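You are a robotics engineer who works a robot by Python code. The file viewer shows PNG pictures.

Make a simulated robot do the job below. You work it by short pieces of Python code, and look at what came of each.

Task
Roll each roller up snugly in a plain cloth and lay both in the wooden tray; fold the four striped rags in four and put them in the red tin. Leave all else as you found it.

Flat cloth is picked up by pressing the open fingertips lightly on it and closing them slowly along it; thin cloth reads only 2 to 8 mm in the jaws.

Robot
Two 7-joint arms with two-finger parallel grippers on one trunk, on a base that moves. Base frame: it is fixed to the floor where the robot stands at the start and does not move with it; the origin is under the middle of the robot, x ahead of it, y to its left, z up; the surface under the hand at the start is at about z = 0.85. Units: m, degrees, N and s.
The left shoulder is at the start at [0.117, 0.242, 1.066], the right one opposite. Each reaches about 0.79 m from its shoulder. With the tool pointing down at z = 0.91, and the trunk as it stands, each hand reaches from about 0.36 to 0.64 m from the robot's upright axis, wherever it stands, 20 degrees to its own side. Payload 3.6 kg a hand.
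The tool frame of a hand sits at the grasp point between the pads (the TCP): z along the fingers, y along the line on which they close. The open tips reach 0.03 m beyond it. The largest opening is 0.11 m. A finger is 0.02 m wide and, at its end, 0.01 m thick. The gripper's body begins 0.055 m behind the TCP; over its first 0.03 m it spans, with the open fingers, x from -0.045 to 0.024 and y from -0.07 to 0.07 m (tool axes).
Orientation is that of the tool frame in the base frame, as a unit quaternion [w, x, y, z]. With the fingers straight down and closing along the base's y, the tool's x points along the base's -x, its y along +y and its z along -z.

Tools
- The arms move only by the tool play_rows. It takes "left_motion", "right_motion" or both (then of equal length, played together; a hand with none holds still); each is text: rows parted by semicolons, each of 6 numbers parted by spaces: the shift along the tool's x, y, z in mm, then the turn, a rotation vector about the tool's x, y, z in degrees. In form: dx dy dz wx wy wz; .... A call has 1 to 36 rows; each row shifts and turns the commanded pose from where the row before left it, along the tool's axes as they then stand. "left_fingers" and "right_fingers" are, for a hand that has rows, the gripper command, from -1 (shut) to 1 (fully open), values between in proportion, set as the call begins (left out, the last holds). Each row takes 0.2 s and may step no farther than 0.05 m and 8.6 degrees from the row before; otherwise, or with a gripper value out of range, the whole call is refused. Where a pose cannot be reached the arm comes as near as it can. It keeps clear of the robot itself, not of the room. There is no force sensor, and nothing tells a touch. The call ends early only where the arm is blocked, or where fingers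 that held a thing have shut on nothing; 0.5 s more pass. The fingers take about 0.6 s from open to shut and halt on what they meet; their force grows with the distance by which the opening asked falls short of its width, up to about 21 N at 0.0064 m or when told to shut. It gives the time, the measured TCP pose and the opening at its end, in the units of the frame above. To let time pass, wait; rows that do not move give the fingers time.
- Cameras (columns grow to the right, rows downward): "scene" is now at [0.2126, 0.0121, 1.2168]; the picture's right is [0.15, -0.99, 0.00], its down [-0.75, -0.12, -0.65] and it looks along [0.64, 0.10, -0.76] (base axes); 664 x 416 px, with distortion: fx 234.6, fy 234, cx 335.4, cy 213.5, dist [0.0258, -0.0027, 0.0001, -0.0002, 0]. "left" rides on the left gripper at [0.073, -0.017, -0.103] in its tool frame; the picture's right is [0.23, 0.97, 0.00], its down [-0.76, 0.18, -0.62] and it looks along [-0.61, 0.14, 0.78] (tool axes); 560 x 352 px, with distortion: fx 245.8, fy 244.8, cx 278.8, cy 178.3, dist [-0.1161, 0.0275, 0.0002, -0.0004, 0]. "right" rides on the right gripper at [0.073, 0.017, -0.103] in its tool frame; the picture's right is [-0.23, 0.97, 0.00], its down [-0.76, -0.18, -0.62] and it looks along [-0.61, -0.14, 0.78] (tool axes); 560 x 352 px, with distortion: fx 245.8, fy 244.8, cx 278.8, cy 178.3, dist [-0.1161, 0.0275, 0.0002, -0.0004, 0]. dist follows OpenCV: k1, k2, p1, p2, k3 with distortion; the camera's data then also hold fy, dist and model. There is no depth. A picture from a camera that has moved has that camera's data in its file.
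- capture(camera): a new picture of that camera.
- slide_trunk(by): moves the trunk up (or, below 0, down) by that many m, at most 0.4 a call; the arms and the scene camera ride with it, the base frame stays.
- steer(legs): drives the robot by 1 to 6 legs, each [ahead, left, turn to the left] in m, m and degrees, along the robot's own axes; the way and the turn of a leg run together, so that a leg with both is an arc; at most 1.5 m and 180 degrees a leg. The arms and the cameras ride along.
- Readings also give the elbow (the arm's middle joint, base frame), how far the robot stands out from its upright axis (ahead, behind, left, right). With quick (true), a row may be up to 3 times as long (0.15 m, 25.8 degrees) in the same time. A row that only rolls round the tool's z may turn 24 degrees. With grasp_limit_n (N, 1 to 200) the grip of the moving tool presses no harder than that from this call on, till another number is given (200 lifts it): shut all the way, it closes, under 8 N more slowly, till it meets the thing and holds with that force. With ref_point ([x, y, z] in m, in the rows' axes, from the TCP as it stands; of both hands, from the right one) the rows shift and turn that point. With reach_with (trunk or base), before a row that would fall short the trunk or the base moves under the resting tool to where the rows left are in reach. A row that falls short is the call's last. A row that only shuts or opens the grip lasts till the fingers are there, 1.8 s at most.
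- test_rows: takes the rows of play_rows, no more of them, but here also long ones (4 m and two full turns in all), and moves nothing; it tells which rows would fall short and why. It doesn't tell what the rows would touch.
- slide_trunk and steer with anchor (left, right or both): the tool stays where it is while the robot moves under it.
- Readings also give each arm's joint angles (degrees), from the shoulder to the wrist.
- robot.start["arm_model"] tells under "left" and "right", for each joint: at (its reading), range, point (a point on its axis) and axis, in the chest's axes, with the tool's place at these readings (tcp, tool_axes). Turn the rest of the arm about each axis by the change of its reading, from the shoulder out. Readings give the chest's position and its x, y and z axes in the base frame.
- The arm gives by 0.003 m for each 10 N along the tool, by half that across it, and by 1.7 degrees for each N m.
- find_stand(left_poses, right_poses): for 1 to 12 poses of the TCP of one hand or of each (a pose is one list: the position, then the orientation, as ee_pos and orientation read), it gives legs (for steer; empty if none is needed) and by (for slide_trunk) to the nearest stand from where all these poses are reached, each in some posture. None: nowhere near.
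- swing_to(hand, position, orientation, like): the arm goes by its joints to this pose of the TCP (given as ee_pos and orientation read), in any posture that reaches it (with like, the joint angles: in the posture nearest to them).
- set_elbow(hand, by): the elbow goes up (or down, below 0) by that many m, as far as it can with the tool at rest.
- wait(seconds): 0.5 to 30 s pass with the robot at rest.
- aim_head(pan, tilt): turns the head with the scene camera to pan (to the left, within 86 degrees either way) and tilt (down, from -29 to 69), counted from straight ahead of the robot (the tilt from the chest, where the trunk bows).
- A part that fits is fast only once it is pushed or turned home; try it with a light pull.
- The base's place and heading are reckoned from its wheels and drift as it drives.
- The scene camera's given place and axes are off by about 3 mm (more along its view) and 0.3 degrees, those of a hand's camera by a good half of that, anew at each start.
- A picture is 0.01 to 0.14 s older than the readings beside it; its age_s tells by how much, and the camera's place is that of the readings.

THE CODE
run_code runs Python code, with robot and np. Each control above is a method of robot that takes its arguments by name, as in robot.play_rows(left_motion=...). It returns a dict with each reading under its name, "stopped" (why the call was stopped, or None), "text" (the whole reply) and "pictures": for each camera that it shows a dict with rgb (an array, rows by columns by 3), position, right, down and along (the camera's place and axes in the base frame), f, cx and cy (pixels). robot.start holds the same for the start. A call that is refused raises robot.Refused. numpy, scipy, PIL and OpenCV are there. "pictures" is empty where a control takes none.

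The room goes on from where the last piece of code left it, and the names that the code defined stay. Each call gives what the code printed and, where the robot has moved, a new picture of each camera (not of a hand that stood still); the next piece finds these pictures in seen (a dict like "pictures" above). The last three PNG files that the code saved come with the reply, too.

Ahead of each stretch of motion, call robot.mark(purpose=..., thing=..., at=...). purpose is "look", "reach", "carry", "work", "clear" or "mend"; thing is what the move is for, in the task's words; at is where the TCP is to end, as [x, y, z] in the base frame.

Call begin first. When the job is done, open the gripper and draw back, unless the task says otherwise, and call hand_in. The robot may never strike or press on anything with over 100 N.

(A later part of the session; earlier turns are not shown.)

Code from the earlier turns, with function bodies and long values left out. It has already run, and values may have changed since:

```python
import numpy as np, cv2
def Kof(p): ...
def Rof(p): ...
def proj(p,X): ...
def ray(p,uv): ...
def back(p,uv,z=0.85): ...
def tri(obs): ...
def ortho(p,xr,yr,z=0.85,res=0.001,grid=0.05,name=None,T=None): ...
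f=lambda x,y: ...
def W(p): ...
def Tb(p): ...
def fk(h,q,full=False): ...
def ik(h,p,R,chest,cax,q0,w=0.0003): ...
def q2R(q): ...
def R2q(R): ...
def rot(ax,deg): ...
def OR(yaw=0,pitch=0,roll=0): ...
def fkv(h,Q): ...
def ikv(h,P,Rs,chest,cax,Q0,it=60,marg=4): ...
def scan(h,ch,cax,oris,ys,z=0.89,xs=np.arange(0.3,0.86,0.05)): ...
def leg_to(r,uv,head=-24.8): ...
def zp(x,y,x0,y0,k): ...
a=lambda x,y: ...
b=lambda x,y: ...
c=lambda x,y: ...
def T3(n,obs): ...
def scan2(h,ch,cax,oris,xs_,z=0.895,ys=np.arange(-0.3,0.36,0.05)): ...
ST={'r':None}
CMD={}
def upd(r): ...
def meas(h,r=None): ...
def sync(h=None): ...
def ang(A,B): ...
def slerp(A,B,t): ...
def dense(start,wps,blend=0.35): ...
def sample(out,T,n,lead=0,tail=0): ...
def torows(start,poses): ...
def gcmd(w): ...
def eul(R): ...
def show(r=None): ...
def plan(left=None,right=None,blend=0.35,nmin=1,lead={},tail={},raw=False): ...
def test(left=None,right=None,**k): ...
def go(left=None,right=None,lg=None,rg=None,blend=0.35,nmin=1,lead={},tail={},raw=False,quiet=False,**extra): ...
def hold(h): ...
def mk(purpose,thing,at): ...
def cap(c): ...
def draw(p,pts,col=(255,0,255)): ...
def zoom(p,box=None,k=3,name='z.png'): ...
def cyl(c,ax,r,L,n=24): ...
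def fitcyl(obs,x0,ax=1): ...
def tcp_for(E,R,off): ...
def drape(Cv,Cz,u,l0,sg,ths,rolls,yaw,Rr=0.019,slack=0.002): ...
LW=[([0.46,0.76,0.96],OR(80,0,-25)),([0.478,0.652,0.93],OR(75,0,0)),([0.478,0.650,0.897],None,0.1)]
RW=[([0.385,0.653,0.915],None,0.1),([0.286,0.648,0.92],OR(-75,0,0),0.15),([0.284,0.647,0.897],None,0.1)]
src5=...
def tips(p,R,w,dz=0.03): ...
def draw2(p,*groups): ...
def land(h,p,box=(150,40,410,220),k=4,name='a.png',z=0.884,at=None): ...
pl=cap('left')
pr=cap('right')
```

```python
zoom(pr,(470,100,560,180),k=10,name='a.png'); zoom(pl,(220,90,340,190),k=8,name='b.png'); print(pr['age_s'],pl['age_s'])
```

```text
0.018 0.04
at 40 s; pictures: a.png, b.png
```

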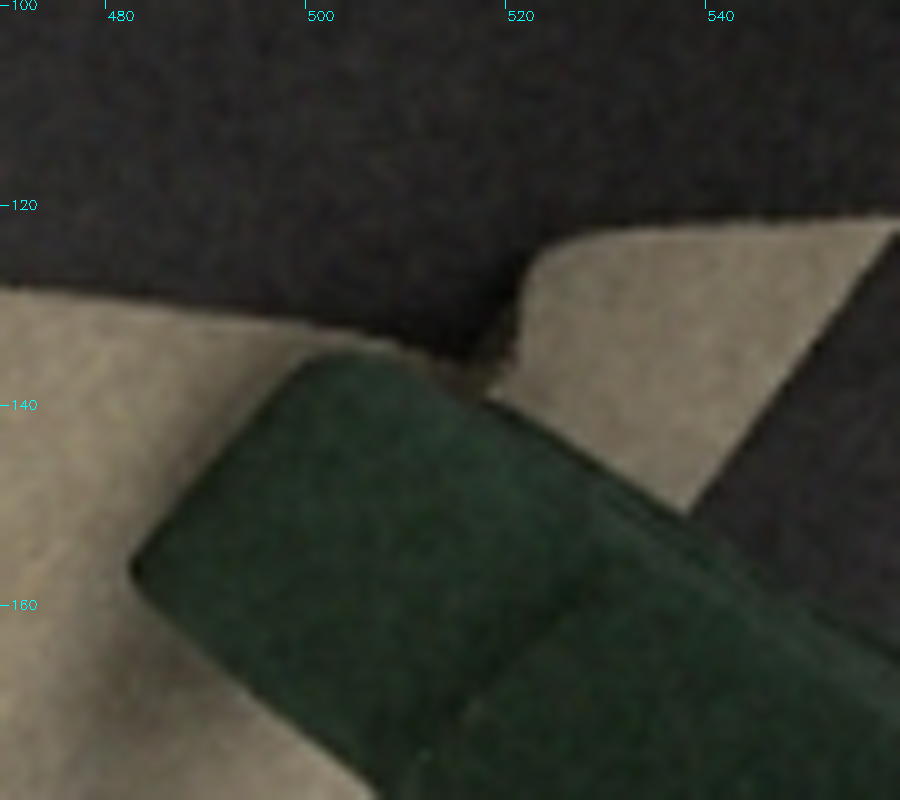

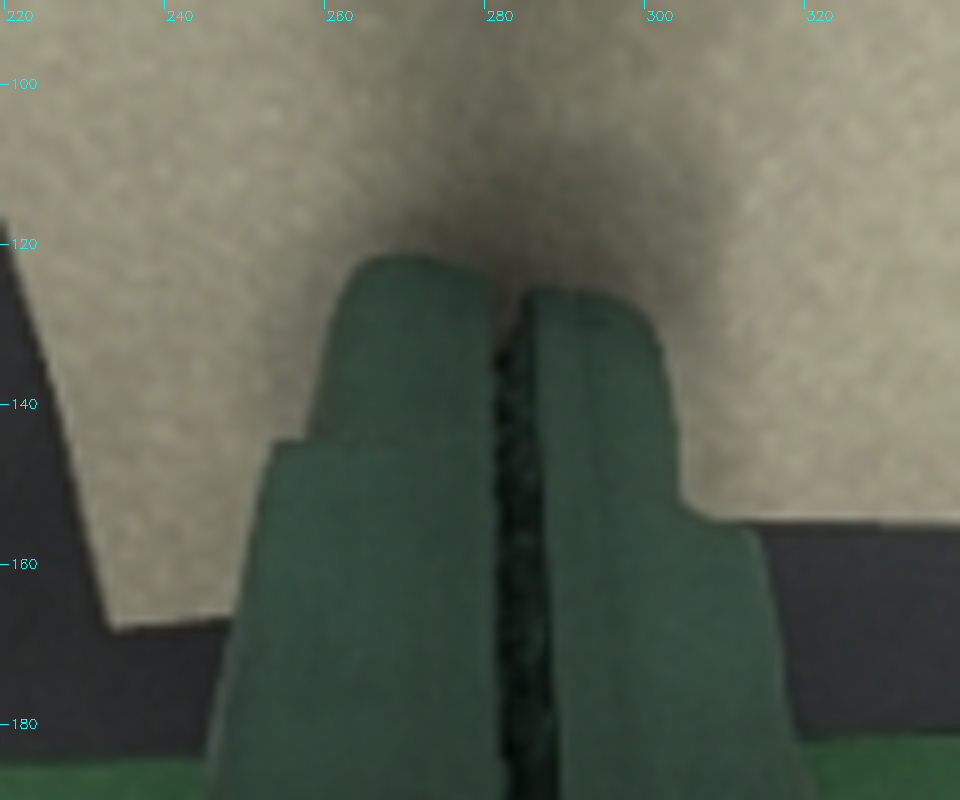

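```python
def arc(Cv,Cz,u,l0,sg,ths,R,Rr=0.019,slack=0.008,v=0.09):
    w=[]
    for th in ths:
        t=np.radians(th); l=l0-Rr*t-slack
        w.append(([u,Cv+sg*(Rr*np.sin(t)+l*np.cos(t)+0.01),Cz-Rr*np.cos(t)+l*np.sin(t)+0.03],R,v))
    return w
RL,RR=OR(75,0,0),OR(-75,0,0)
mk('work','cream cloth over the roller',[0.463,0.52,0.925])
go(left=arc(0.544,0.873,0.463,0.096,1,[20,45,65],RL),right=arc(0.544,0.873,0.308,0.096,1,[20,45,65],RR),grasp_limit_n=200)
pl=cap('left'); pr=cap('right'); zoom(pl,k=2,name='a.png'); zoom(pr,k=2,name='b.png')
```

```text
left uvz [0.4635 0.5993 0.9562] ypr [75.2  0.2  0. ] grip 0.0016 err [ 0.5 -0.   1. ] 0.3 q [139.4, 6.4, -119.9, 87.8, 150.8, -83.1, 165.1] elb [0.33 0.84 1.23]
right uvz [0.3078 0.5991 0.956 ] ypr [-74.9   0.2   0.3] grip 0.0061 err [-0.2 -0.2  0.8] 0.4 q [118.7, 11.9, -85.8, 117.9, -110.9, 109.3, -34.3] elb [0.36 0.31 1.14]
t 41.9 stopped None base [-0.0562  0.6004] -25.3 chest [0.0397 0.5941 1.0713]
at 42 s; pictures: scene, right, left, a.png, b.png
```

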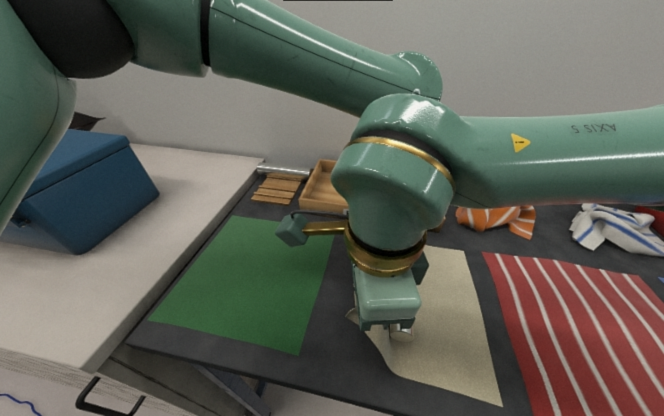

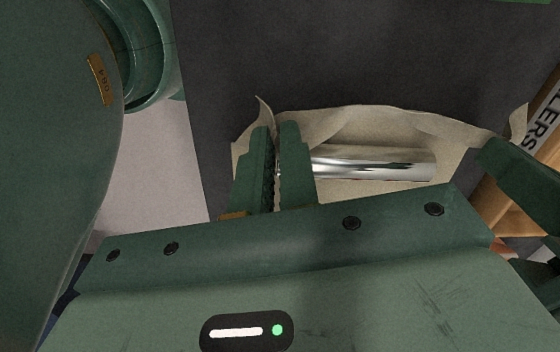

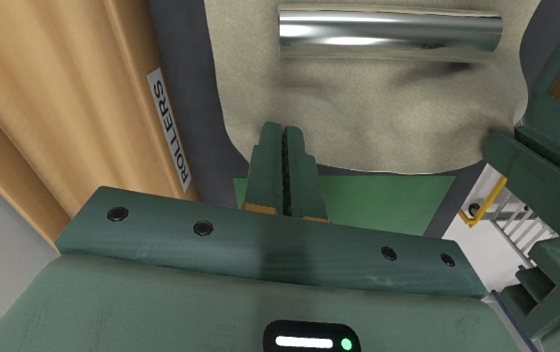

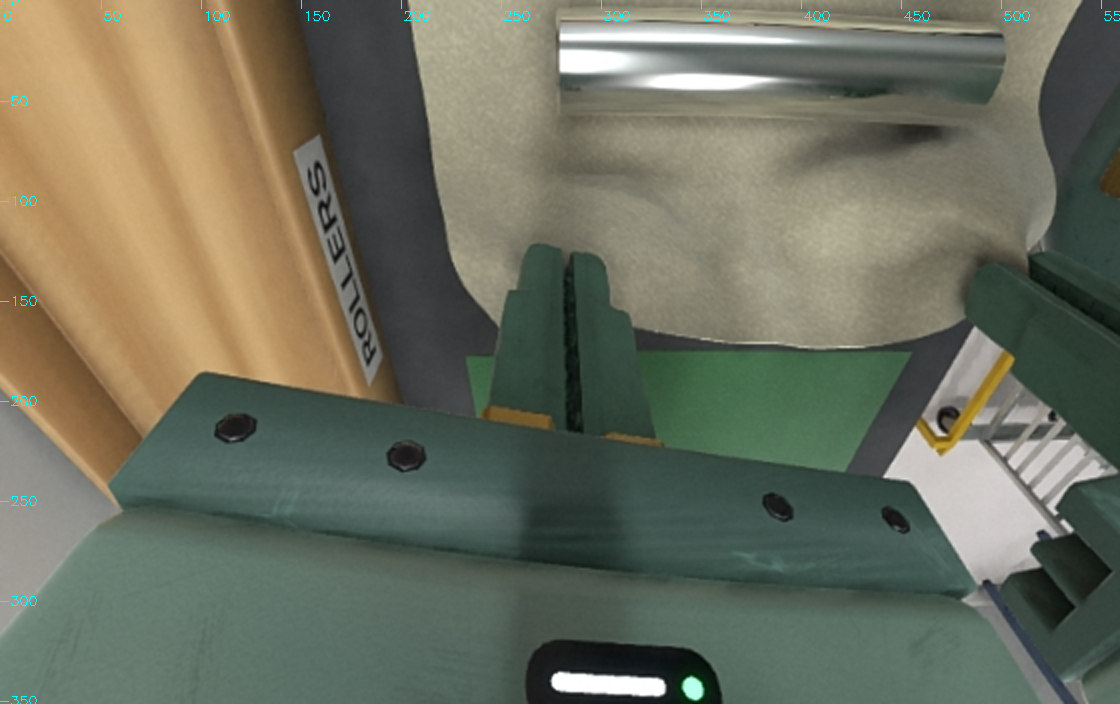

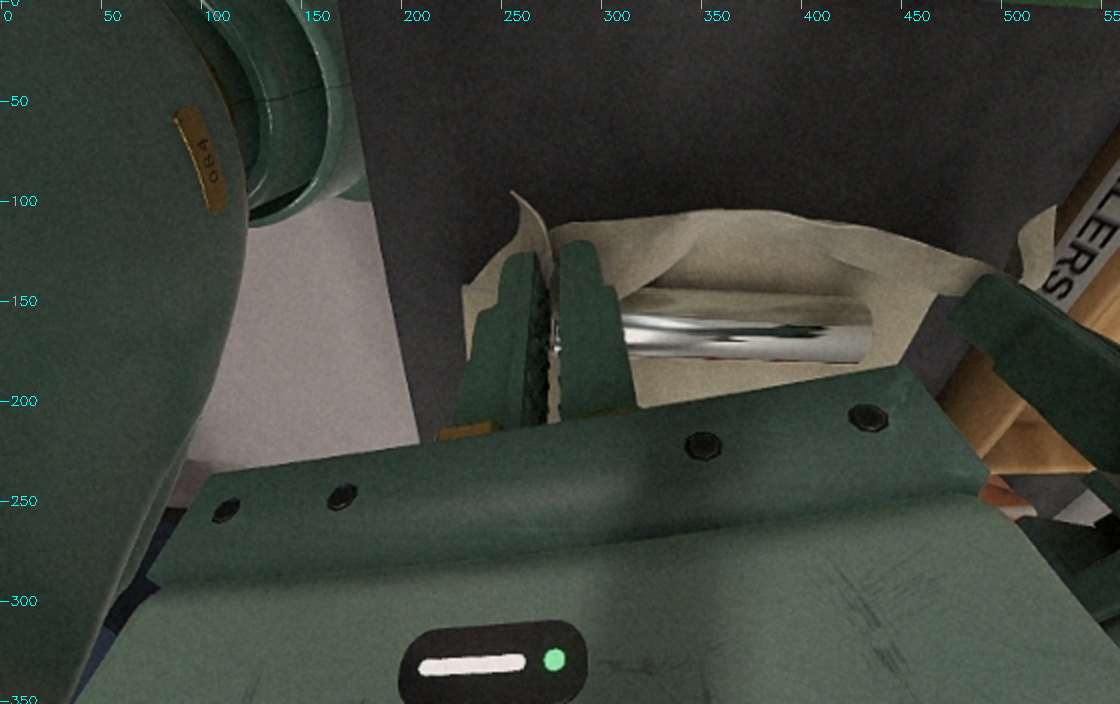

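```python
def RRt(ro): return OR(-75,0,ro)
Lw=arc(0.544,0.873,0.464,0.096,1,[90,115,140,160],RL,slack=0.004)+[([0.465,0.511,0.918],RL,0.06),([0.465,0.509,0.902],RL,0.05)]
Rw=[]
for (dv,dz),ro in zip([(0.019,0.058),(-0.003,0.054),(-0.02,0.042),(-0.029,0.028),(-0.029,0.012)],[8,18,28,38,45]):
    Rw.append((tcp_for([0.306,0.544+dv,0.873+dz],RRt(ro),[-0.01,0,0.03]),RRt(ro),0.08))
test(left=Lw,right=Rw)
go(left=Lw,right=Rw)
pl=cap('left'); pr=cap('right'); ps=cap('scene'); zoom(ps,(320,200,540,416),k=4,name='a.png'); zoom(pr,k=2,name='b.png'); zoom(pl,k=2,name='c.png')
```

```text
9 rows: every row is in reach
left uvz [0.4654 0.5093 0.9031] ypr [75.2 -0.  -0. ] grip 0.0016 err [0.4 0.3 1.1] 0.2 q [131.5, -10.1, -121.2, 72.0, 151.0, -80.5, 165.8] elb [0.34 0.75 1.18]
right uvz [0.3034 0.5006 0.9144] ypr [-75.1  -0.   44.7] grip 0.0019 err [-0.   0.   1.4] 0.3 q [81.8, 60.4, -67.9, 142.8, -104.8, 65.5, -45.6] elb [0.22 0.09 1.  ]
t 44.4 stopped None base [-0.0562  0.6004] -25.3 chest [0.0398 0.5939 1.0709]
at 44 s; pictures: scene, right, left, a.png, b.png, c.png
```

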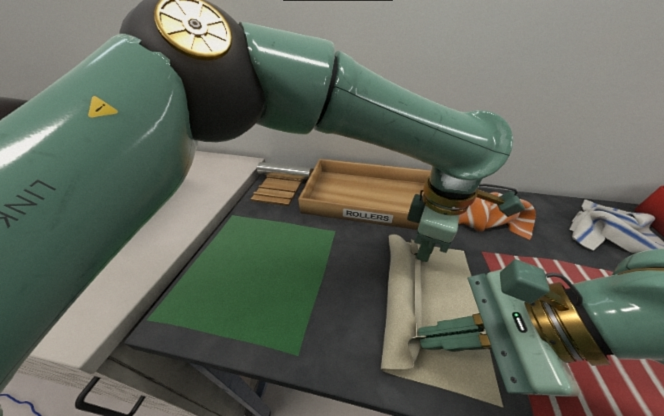

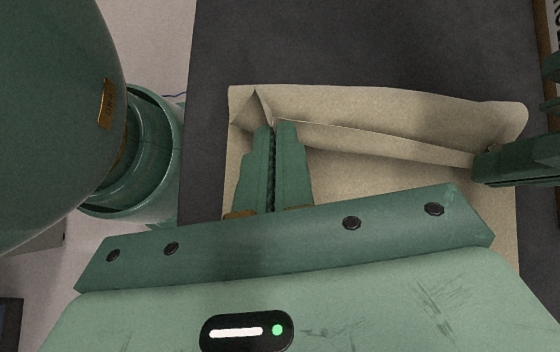

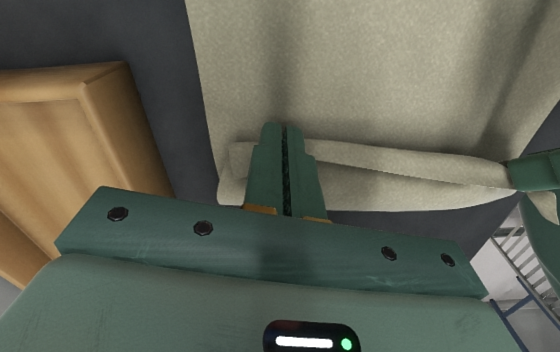

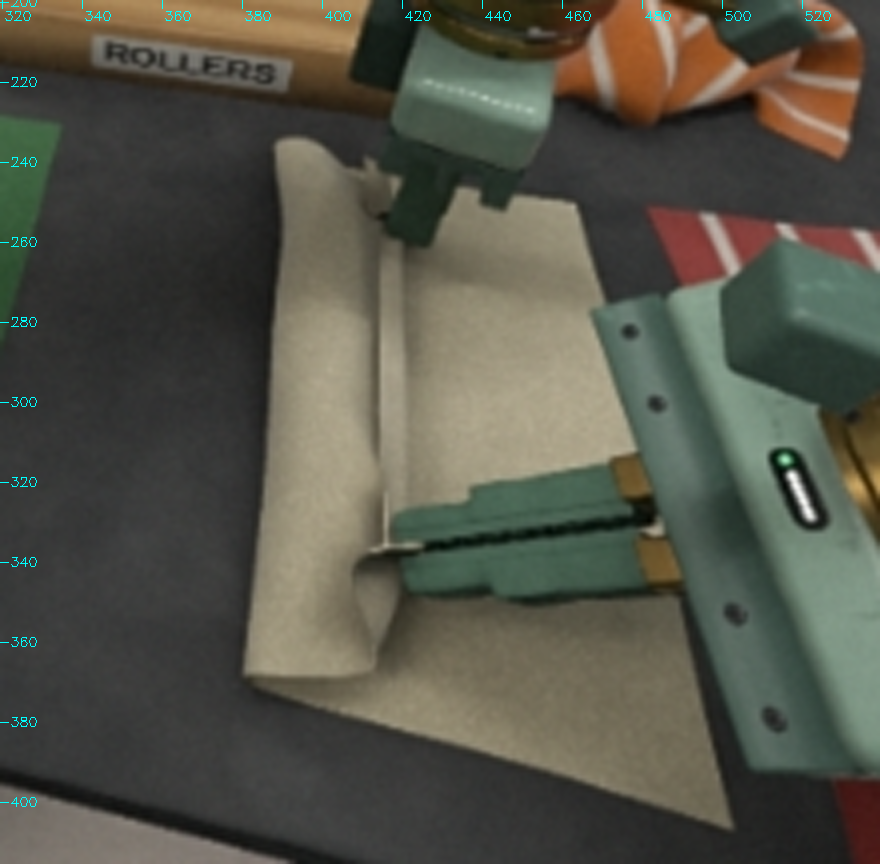

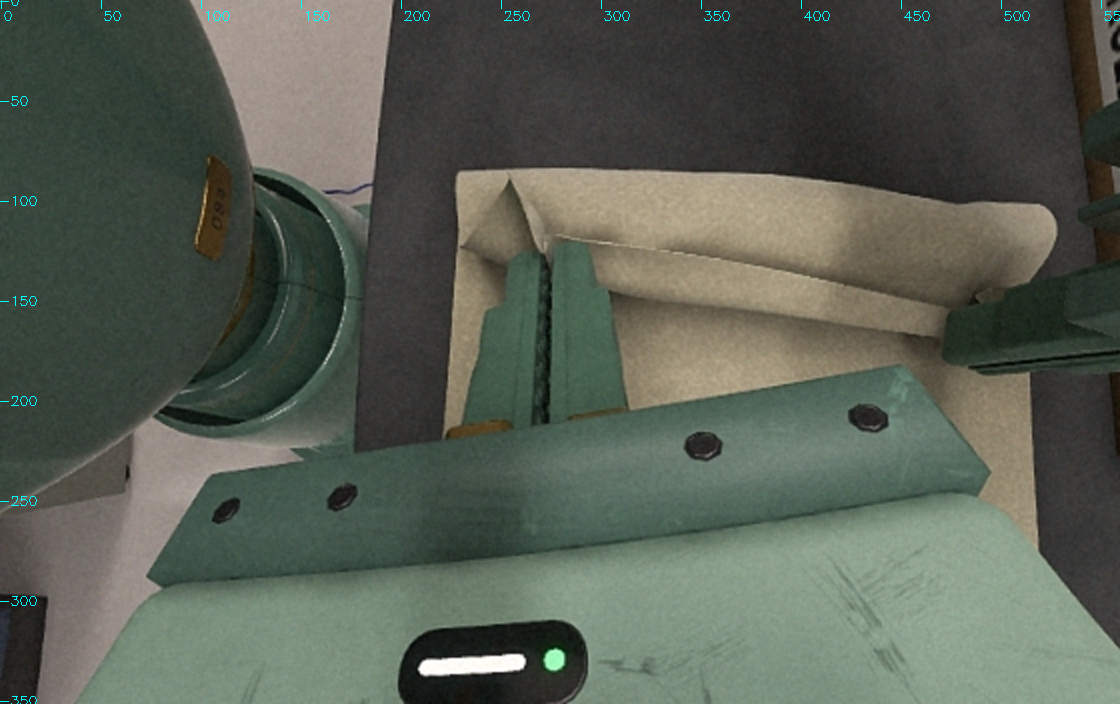

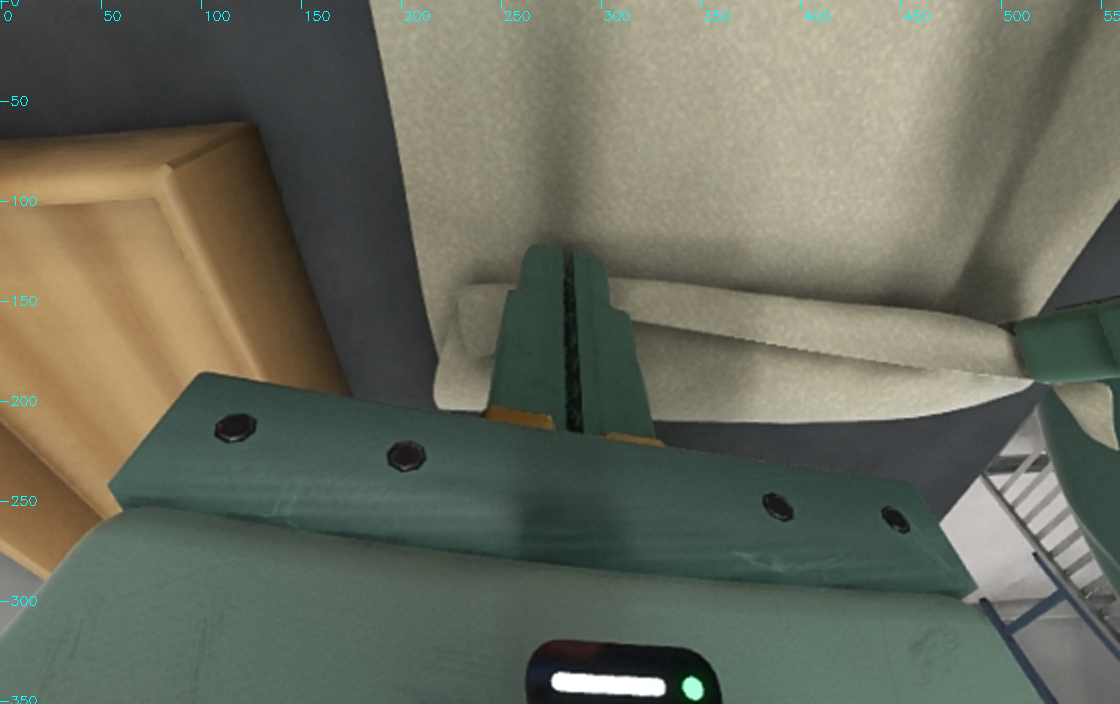

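```python
mk('clear','cream cloth',[0.387,0.60,0.94])
go(left=hold('left'),right=hold('right'),lg=0.022,rg=0.022,quiet=True)
go(left=[([0.465,0.495,0.915],None,0.08),([0.46,0.51,0.96],None,0.15),([0.387,0.60,0.945],OR(90,0,-60))],
   right=[([0.305,0.465,0.925],None,0.1),([0.39,0.34,0.96],OR(-90,0,45))],tail={'right':4})
pl=cap('left'); pr=cap('right'); ps=cap('scene'); zoom(ps,(320,200,540,416),k=4,name='a.png'); zoom(pr,k=2,name='b.png'); zoom(pl,k=2,name='c.png')
```

```text
left uvz [0.3878 0.601  0.9455] ypr [ 89.8   0.1 -60.1] grip 0.0218 err [0.8 1.  0.5] 0.2 q [116.5, 45.1, -107.6, 123.8, 127.1, -24.0, 151.4] elb [0.3  1.03 1.1 ]
right uvz [0.3899 0.3404 0.9609] ypr [-89.8   0.   44.9] grip 0.0221 err [-0.1  0.4  0.9] 0.2 q [84.1, 76.6, -59.7, 116.8, -79.8, 86.0, -79.2] elb [0.15 0.05 1.04]
t 47.8 stopped None base [-0.0562  0.6004] -25.3 chest [0.0398 0.594  1.0708]
at 48 s; pictures: scene, right, left, a.png, b.png, c.png
```

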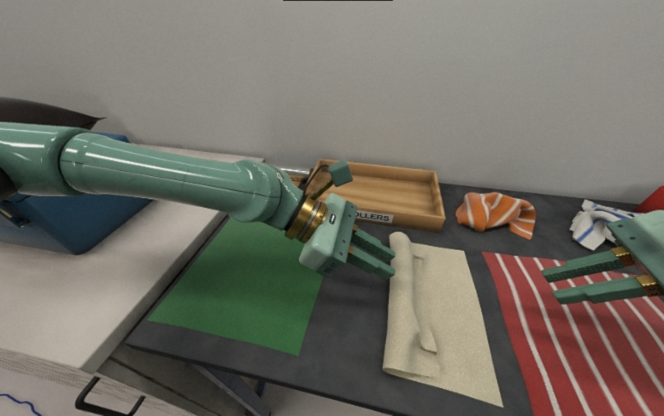

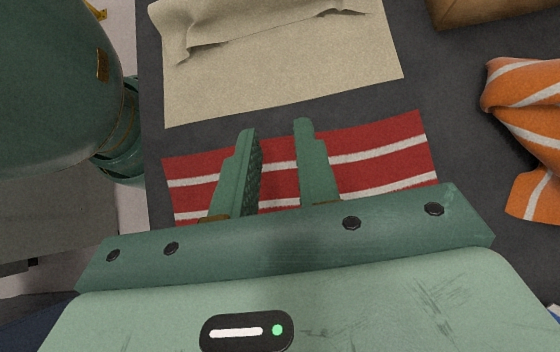

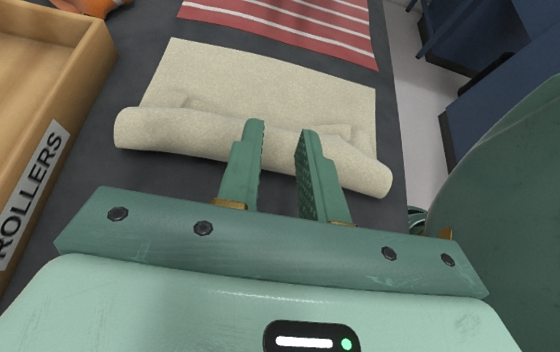

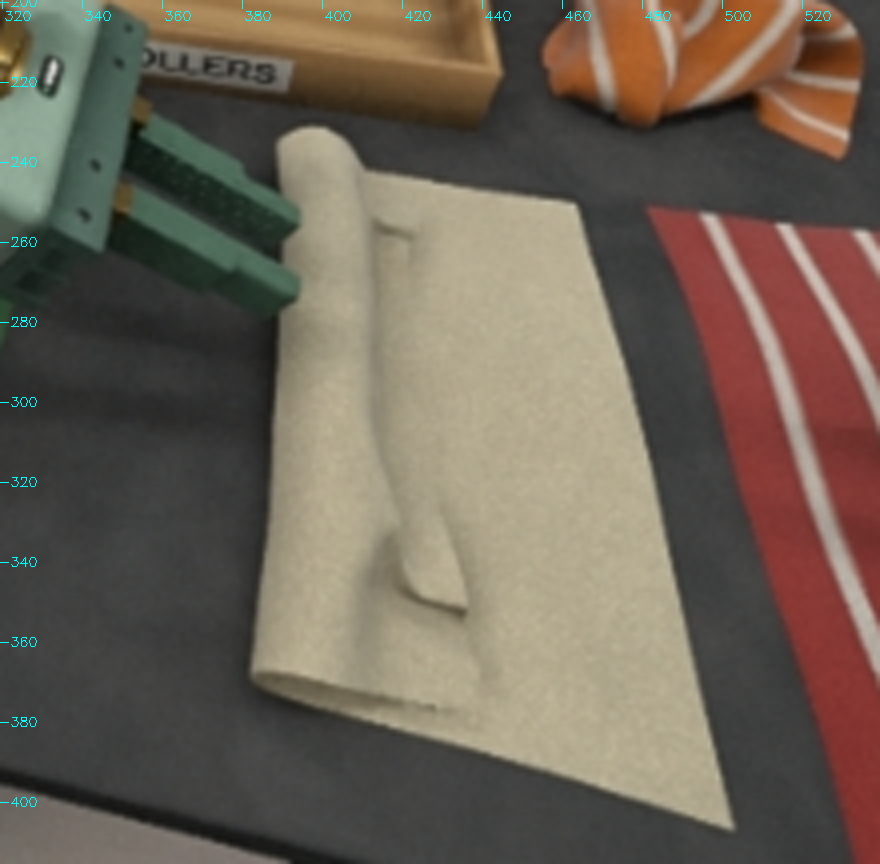

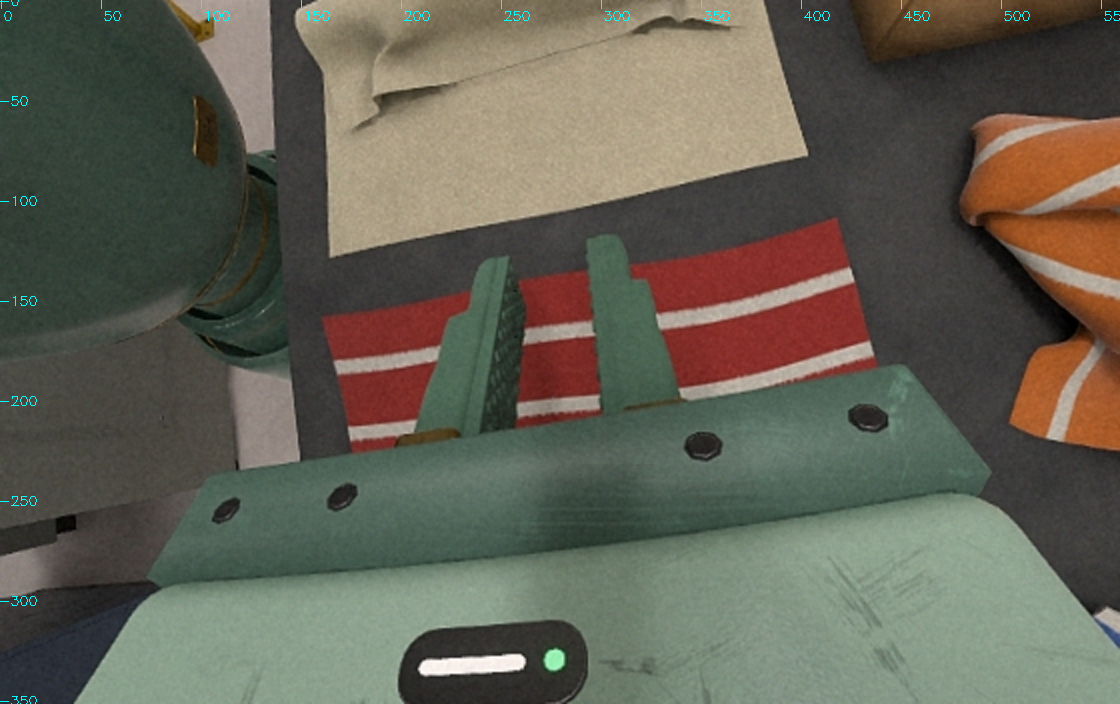

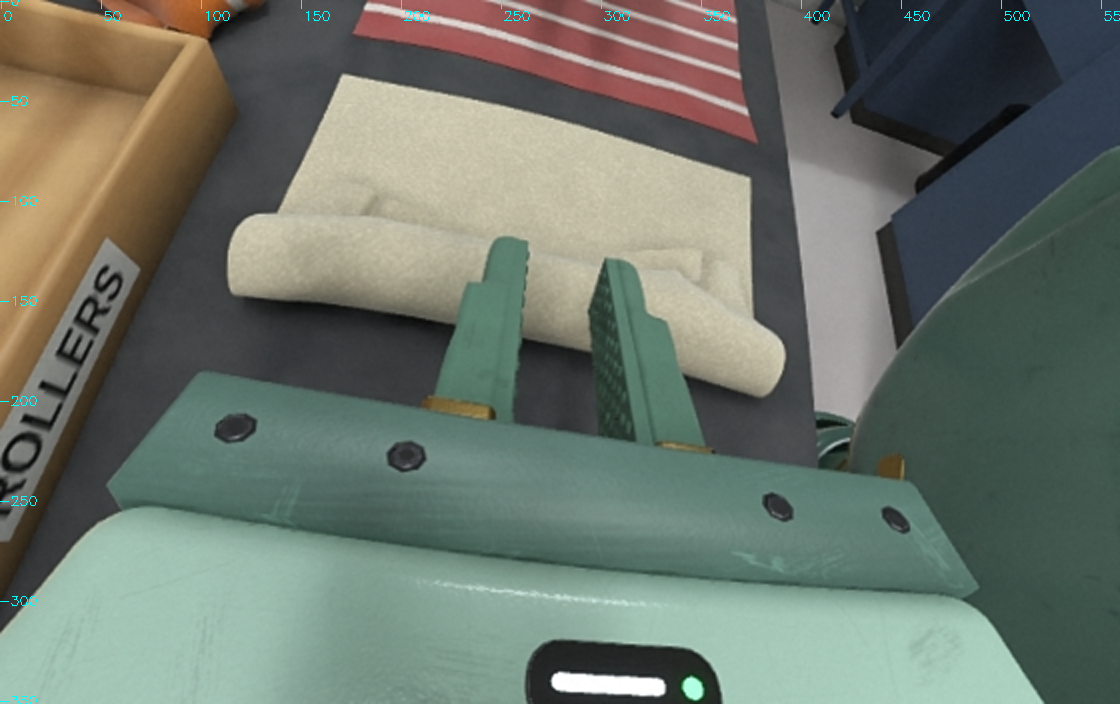

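```python
ortho(ps,(0.22,0.56),(0.38,0.62),z=0.853,res=0.0004,T=W,name='a.png',grid=0.02)
ortho(pr,(0.22,0.56),(0.38,0.62),z=0.855,res=0.0004,T=W,name='b.png',grid=0.02)
zoom(draw2(pl,cyl([0.387,0.543,0.873],[1,0,0],0.0195,0.15)),(100,20,420,220),k=4,name='c.png')
```

```text
at 48 s; pictures: a.png, b.png, c.png
```

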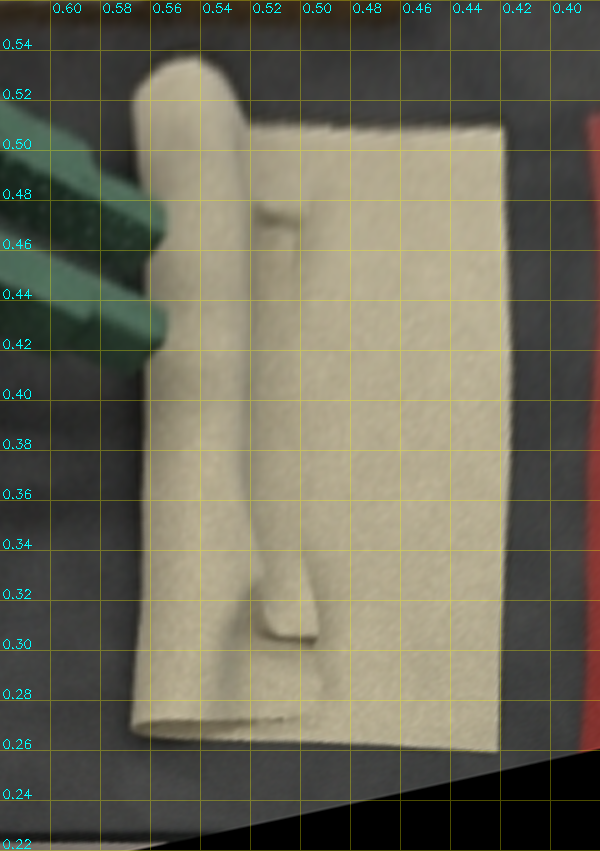

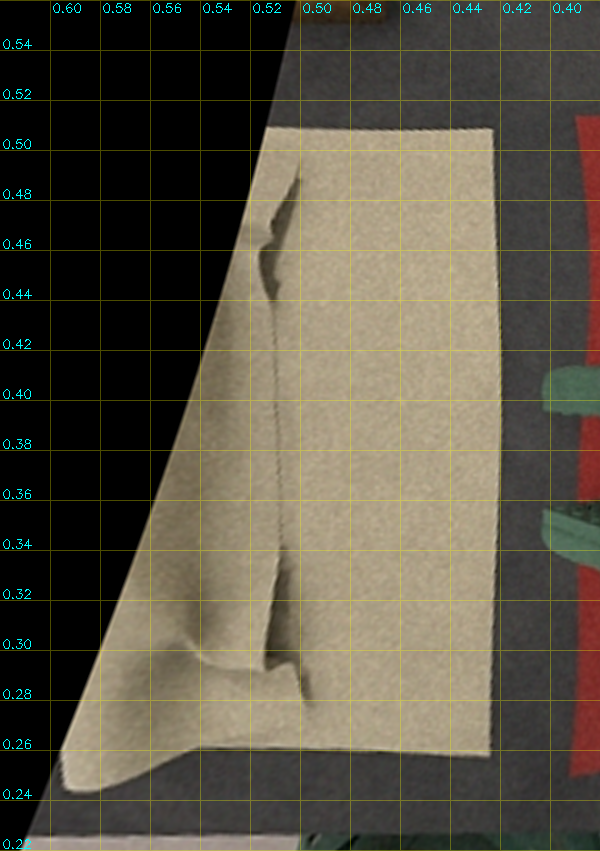

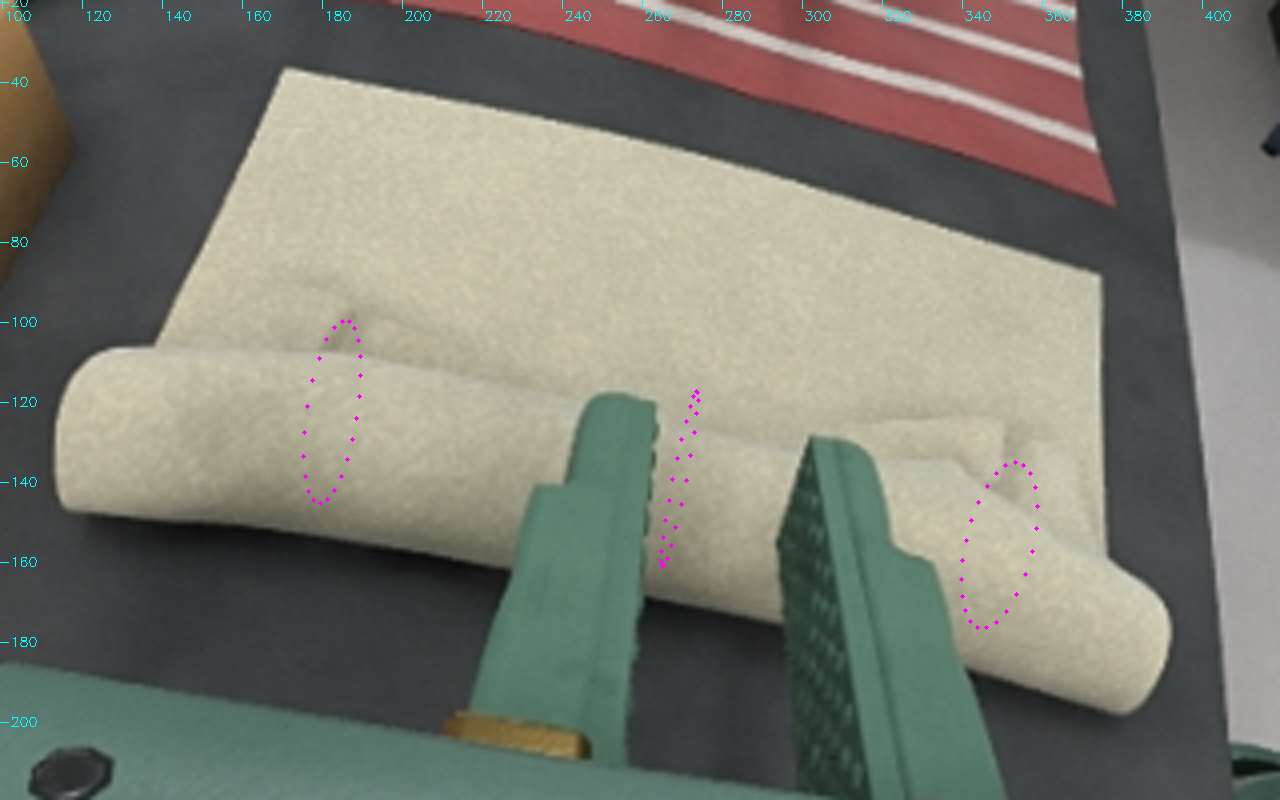

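```python
RA=OR(90,0,-60); print(RA)
def rail(C,s,R=0.0195,gap=0.0,M=None):
    M=RA if M is None else M
    return np.array(C)+(R+0.01+gap)*M[:,0]+(s-0.03)*M[:,2]
C=np.array([0.387,0.546,0.871])
mk('work','roll of cream cloth',rail(C,0.024))
go(left=[(rail(C,0.020,gap=0.018),RA,0.12),(rail(C,0.024,gap=-0.001),RA,0.04)],lg=0.085)
e=meas('left')[0]-CMD['left'][0]; print('normal err',e@RA[:,0])
pl=cap('left'); pr=cap('right'); ps=cap('scene'); zoom(ps,(320,200,540,416),k=4,name='a.png'); zoom(pl,(100,20,460,240),k=3,name='c.png')
```

```text
[[-0.    -1.     0.   ]
 [-0.5    0.    -0.866]
 [ 0.866 -0.    -0.5  ]]
left uvz [0.3874 0.537  0.8994] ypr [ 89.8   0.1 -60.1] grip 0.0854 err [0.4 0.1 0.7] 0.2 q [118.2, 28.9, -118.4, 118.0, 118.6, -6.8, 152.8] elb [0.34 0.96 1.12]
right uvz [0.3898 0.3403 0.9608] ypr [-89.8   0.   44.9] grip 0.0221 err [-0.2  0.3  0.8] 0.2 q [84.0, 76.6, -59.8, 116.8, -79.8, 86.0, -79.3] elb [0.15 0.05 1.04]
t 49.4 stopped None base [-0.0562  0.6004] -25.3 chest [0.0396 0.5938 1.0714]
normal err 0.0005903280242806297
at 49 s; pictures: scene, left, a.png, c.png
```

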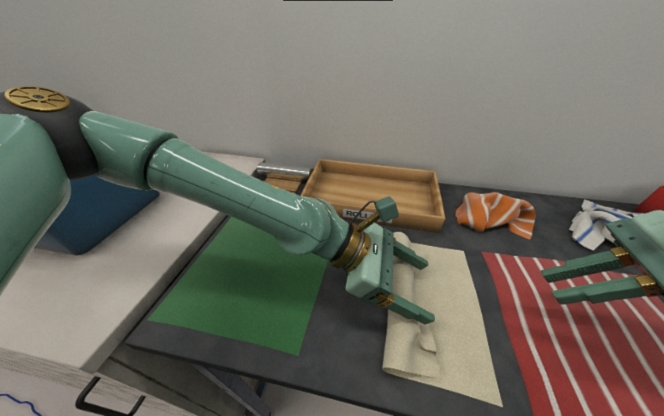

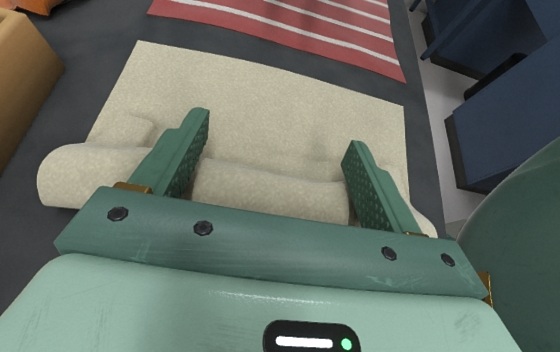

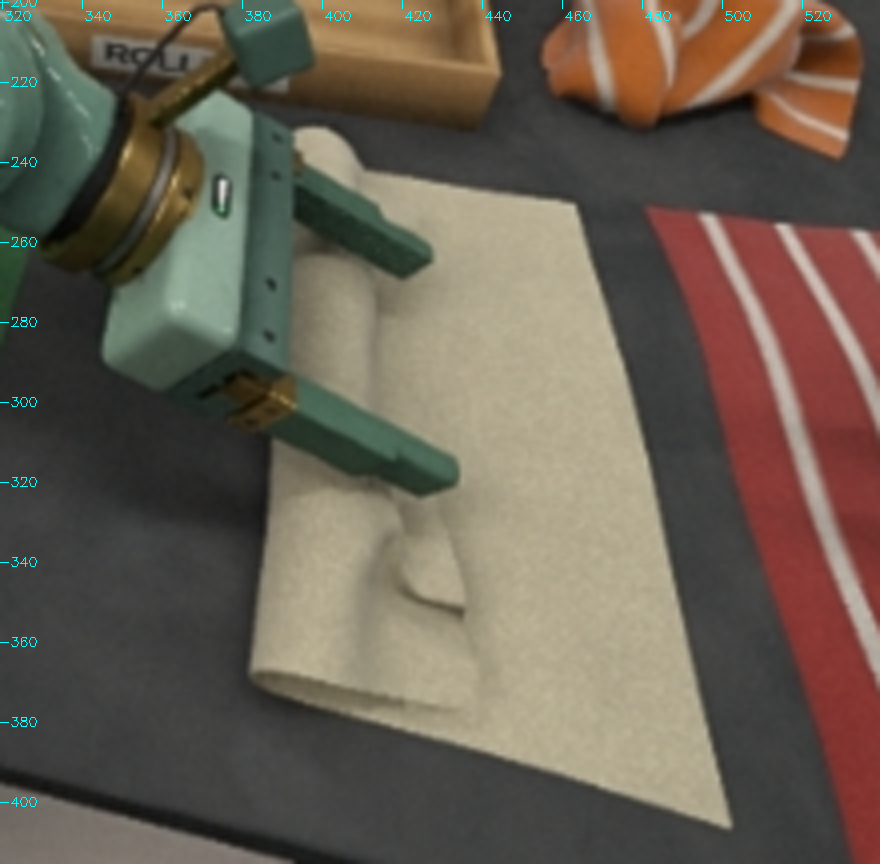

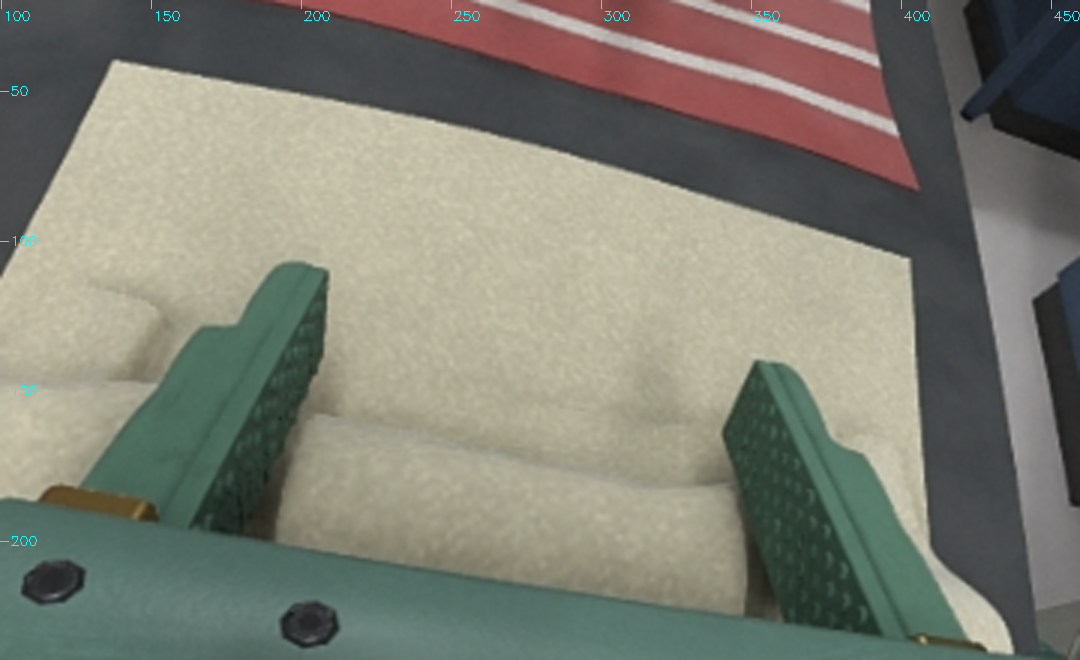

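```python
go(left=[(rail(C,0.024,gap=-0.004),RA,0.03)])
e=meas('left')[0]-CMD['left'][0]; print('normal err',e@RA[:,0])
V=np.array([0,1.,0])
test(left=[(rail(C+0.018*V,0.006,gap=-0.004),RA,0.05),(rail(C-0.032*V,0.056,gap=-0.004),RA,0.05)],blend=0)
test(left=[(rail(C-0.14*V,0.056,gap=-0.004),RA,0.05)],blend=0)
pl=cap('left');zoom(pl,(100,20,460,240),k=3,name='c.png')
```

```text
left uvz [0.3872 0.5384 0.8971] ypr [ 89.8   0.1 -60.1] grip 0.0854 err [0.2 0.  1. ] 0.3 q [117.9, 29.2, -118.5, 118.0, 118.4, -6.7, 152.4] elb [0.34 0.96 1.11]
right uvz [0.3897 0.3402 0.9608] ypr [-89.8   0.   44.9] grip 0.0221 err [-0.3  0.2  0.8] 0.2 q [84.0, 76.6, -59.8, 116.8, -79.8, 86.0, -79.3] elb [0.15 0.05 1.04]
t 50.1 stopped None base [-0.0562  0.6004] -25.3 chest [0.0395 0.5938 1.0714]
normal err 0.0008791349441141427
14 rows: every row is in reach
17 rows: every row is in reach
at 50 s; pictures: scene, c.png
```

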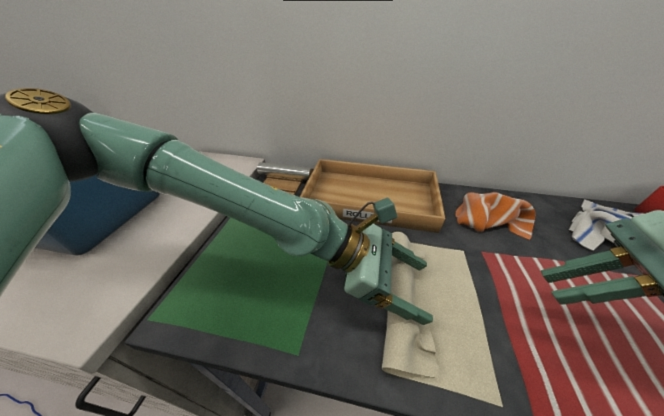

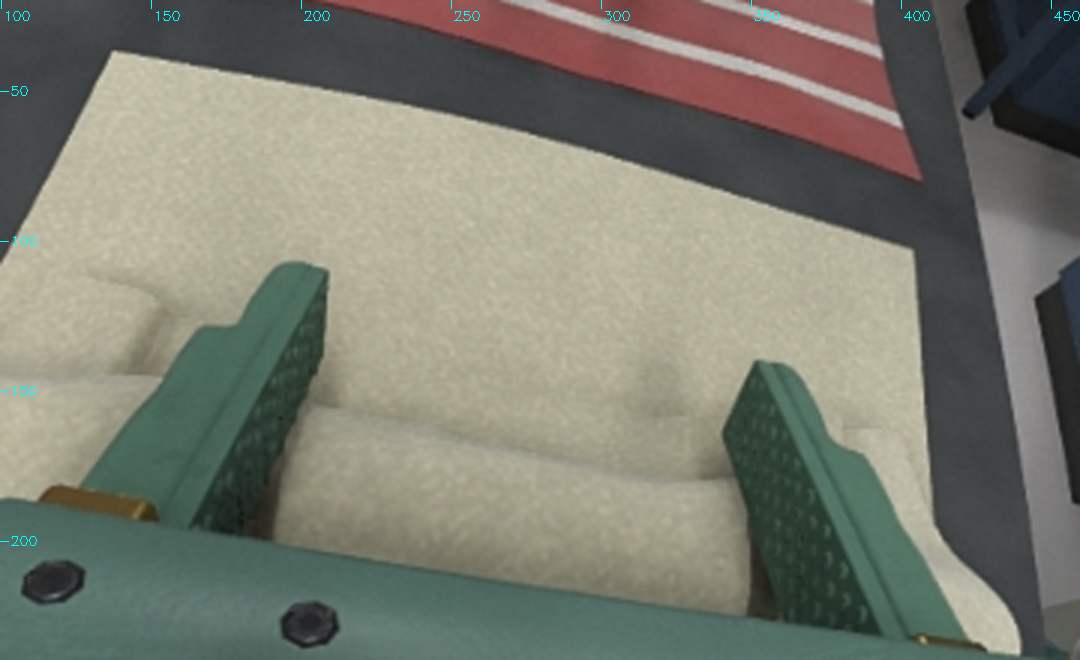

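```python
go(left=[(rail(C,0.024,gap=-0.0065),RA,0.03)])
e=meas('left')[0]-CMD['left'][0]; print('normal err',e@RA[:,0])
pl=cap('left');zoom(pl,(100,20,460,240),k=3,name='c.png')
```

```text
left uvz [0.3874 0.5396 0.8967] ypr [ 89.5   0.2 -60.1] grip 0.0854 err [ 0.4 -0.1  2.8] 0.6 q [117.6, 29.4, -118.4, 118.0, 118.2, -6.9, 152.2] elb [0.34 0.96 1.11]
right uvz [0.3895 0.3403 0.9609] ypr [-89.8   0.   44.9] grip 0.0221 err [-0.5  0.3  0.9] 0.2 q [84.0, 76.6, -59.8, 116.8, -79.8, 86.0, -79.3] elb [0.15 0.05 1.04]
t 50.6 stopped None base [-0.0562  0.6004] -25.3 chest [0.0392 0.5938 1.0715]
normal err 0.0024774166884044954
at 51 s; pictures: scene, c.png
```

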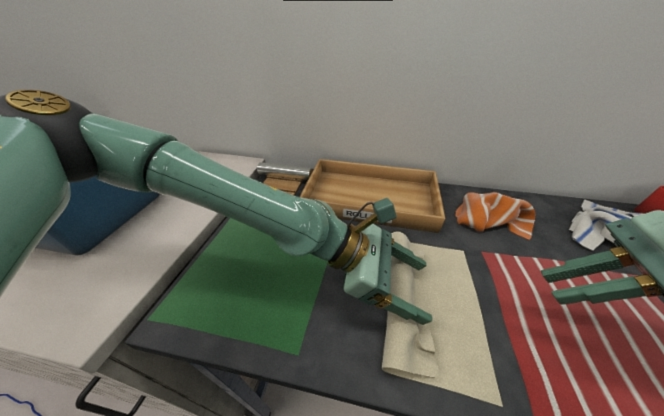

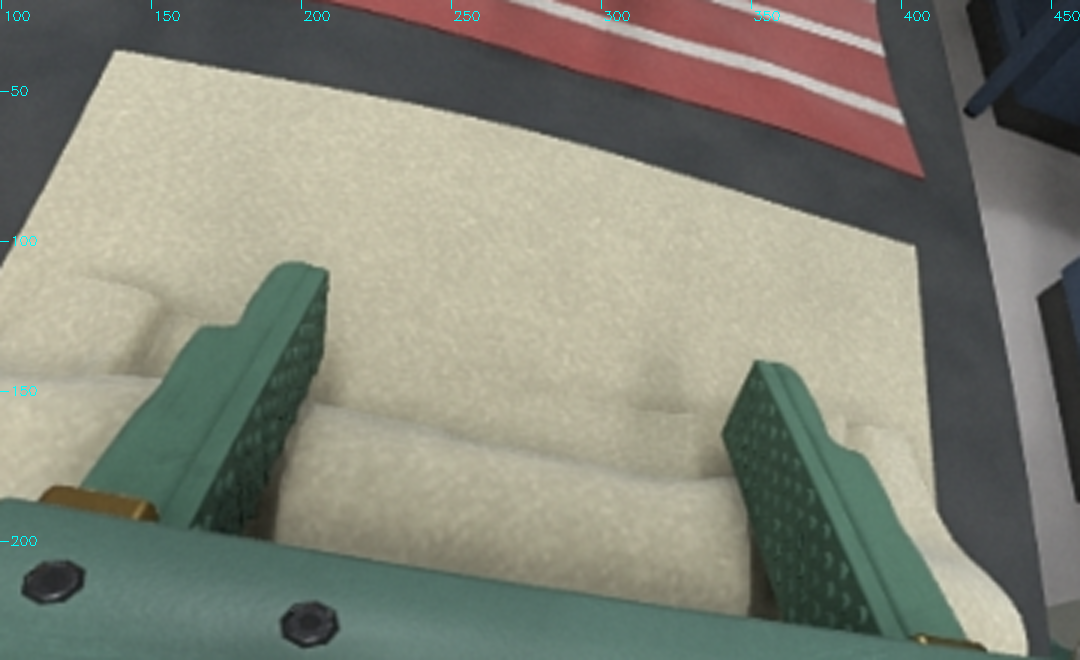

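```python
G=-0.006
go(left=[(rail(C+0.018*V,0.006,gap=G),RA,0.045)])
e=meas('left')[0]-CMD['left'][0]; print('normal err',e@RA[:,0])
pl=cap('left'); pr=cap('right'); ps=cap('scene'); zoom(ps,(320,200,540,416),k=4,name='a.png'); zoom(pr,(130,0,420,140),k=4,name='b.png'); zoom(pl,(60,20,460,240),k=3,name='c.png')
```

```text
left uvz [0.3869 0.5735 0.9047] ypr [ 89.8  -0.  -60. ] grip 0.0845 err [-0.1  0.5  1.3] 0.2 q [115.0, 37.7, -114.1, 121.0, 121.1, -14.3, 149.7] elb [0.32 1.   1.1 ]
right uvz [0.3897 0.3403 0.9609] ypr [-89.8   0.   44.9] grip 0.0221 err [-0.3  0.3  0.9] 0.2 q [84.1, 76.6, -59.8, 116.8, -79.8, 86.0, -79.3] elb [0.15 0.05 1.04]
t 52.3 stopped None base [-0.0563  0.6005] -25.3 chest [0.0394 0.5939 1.0714]
normal err 0.0009408496325411681
at 52 s; pictures: scene, left, a.png, b.png, c.png
```

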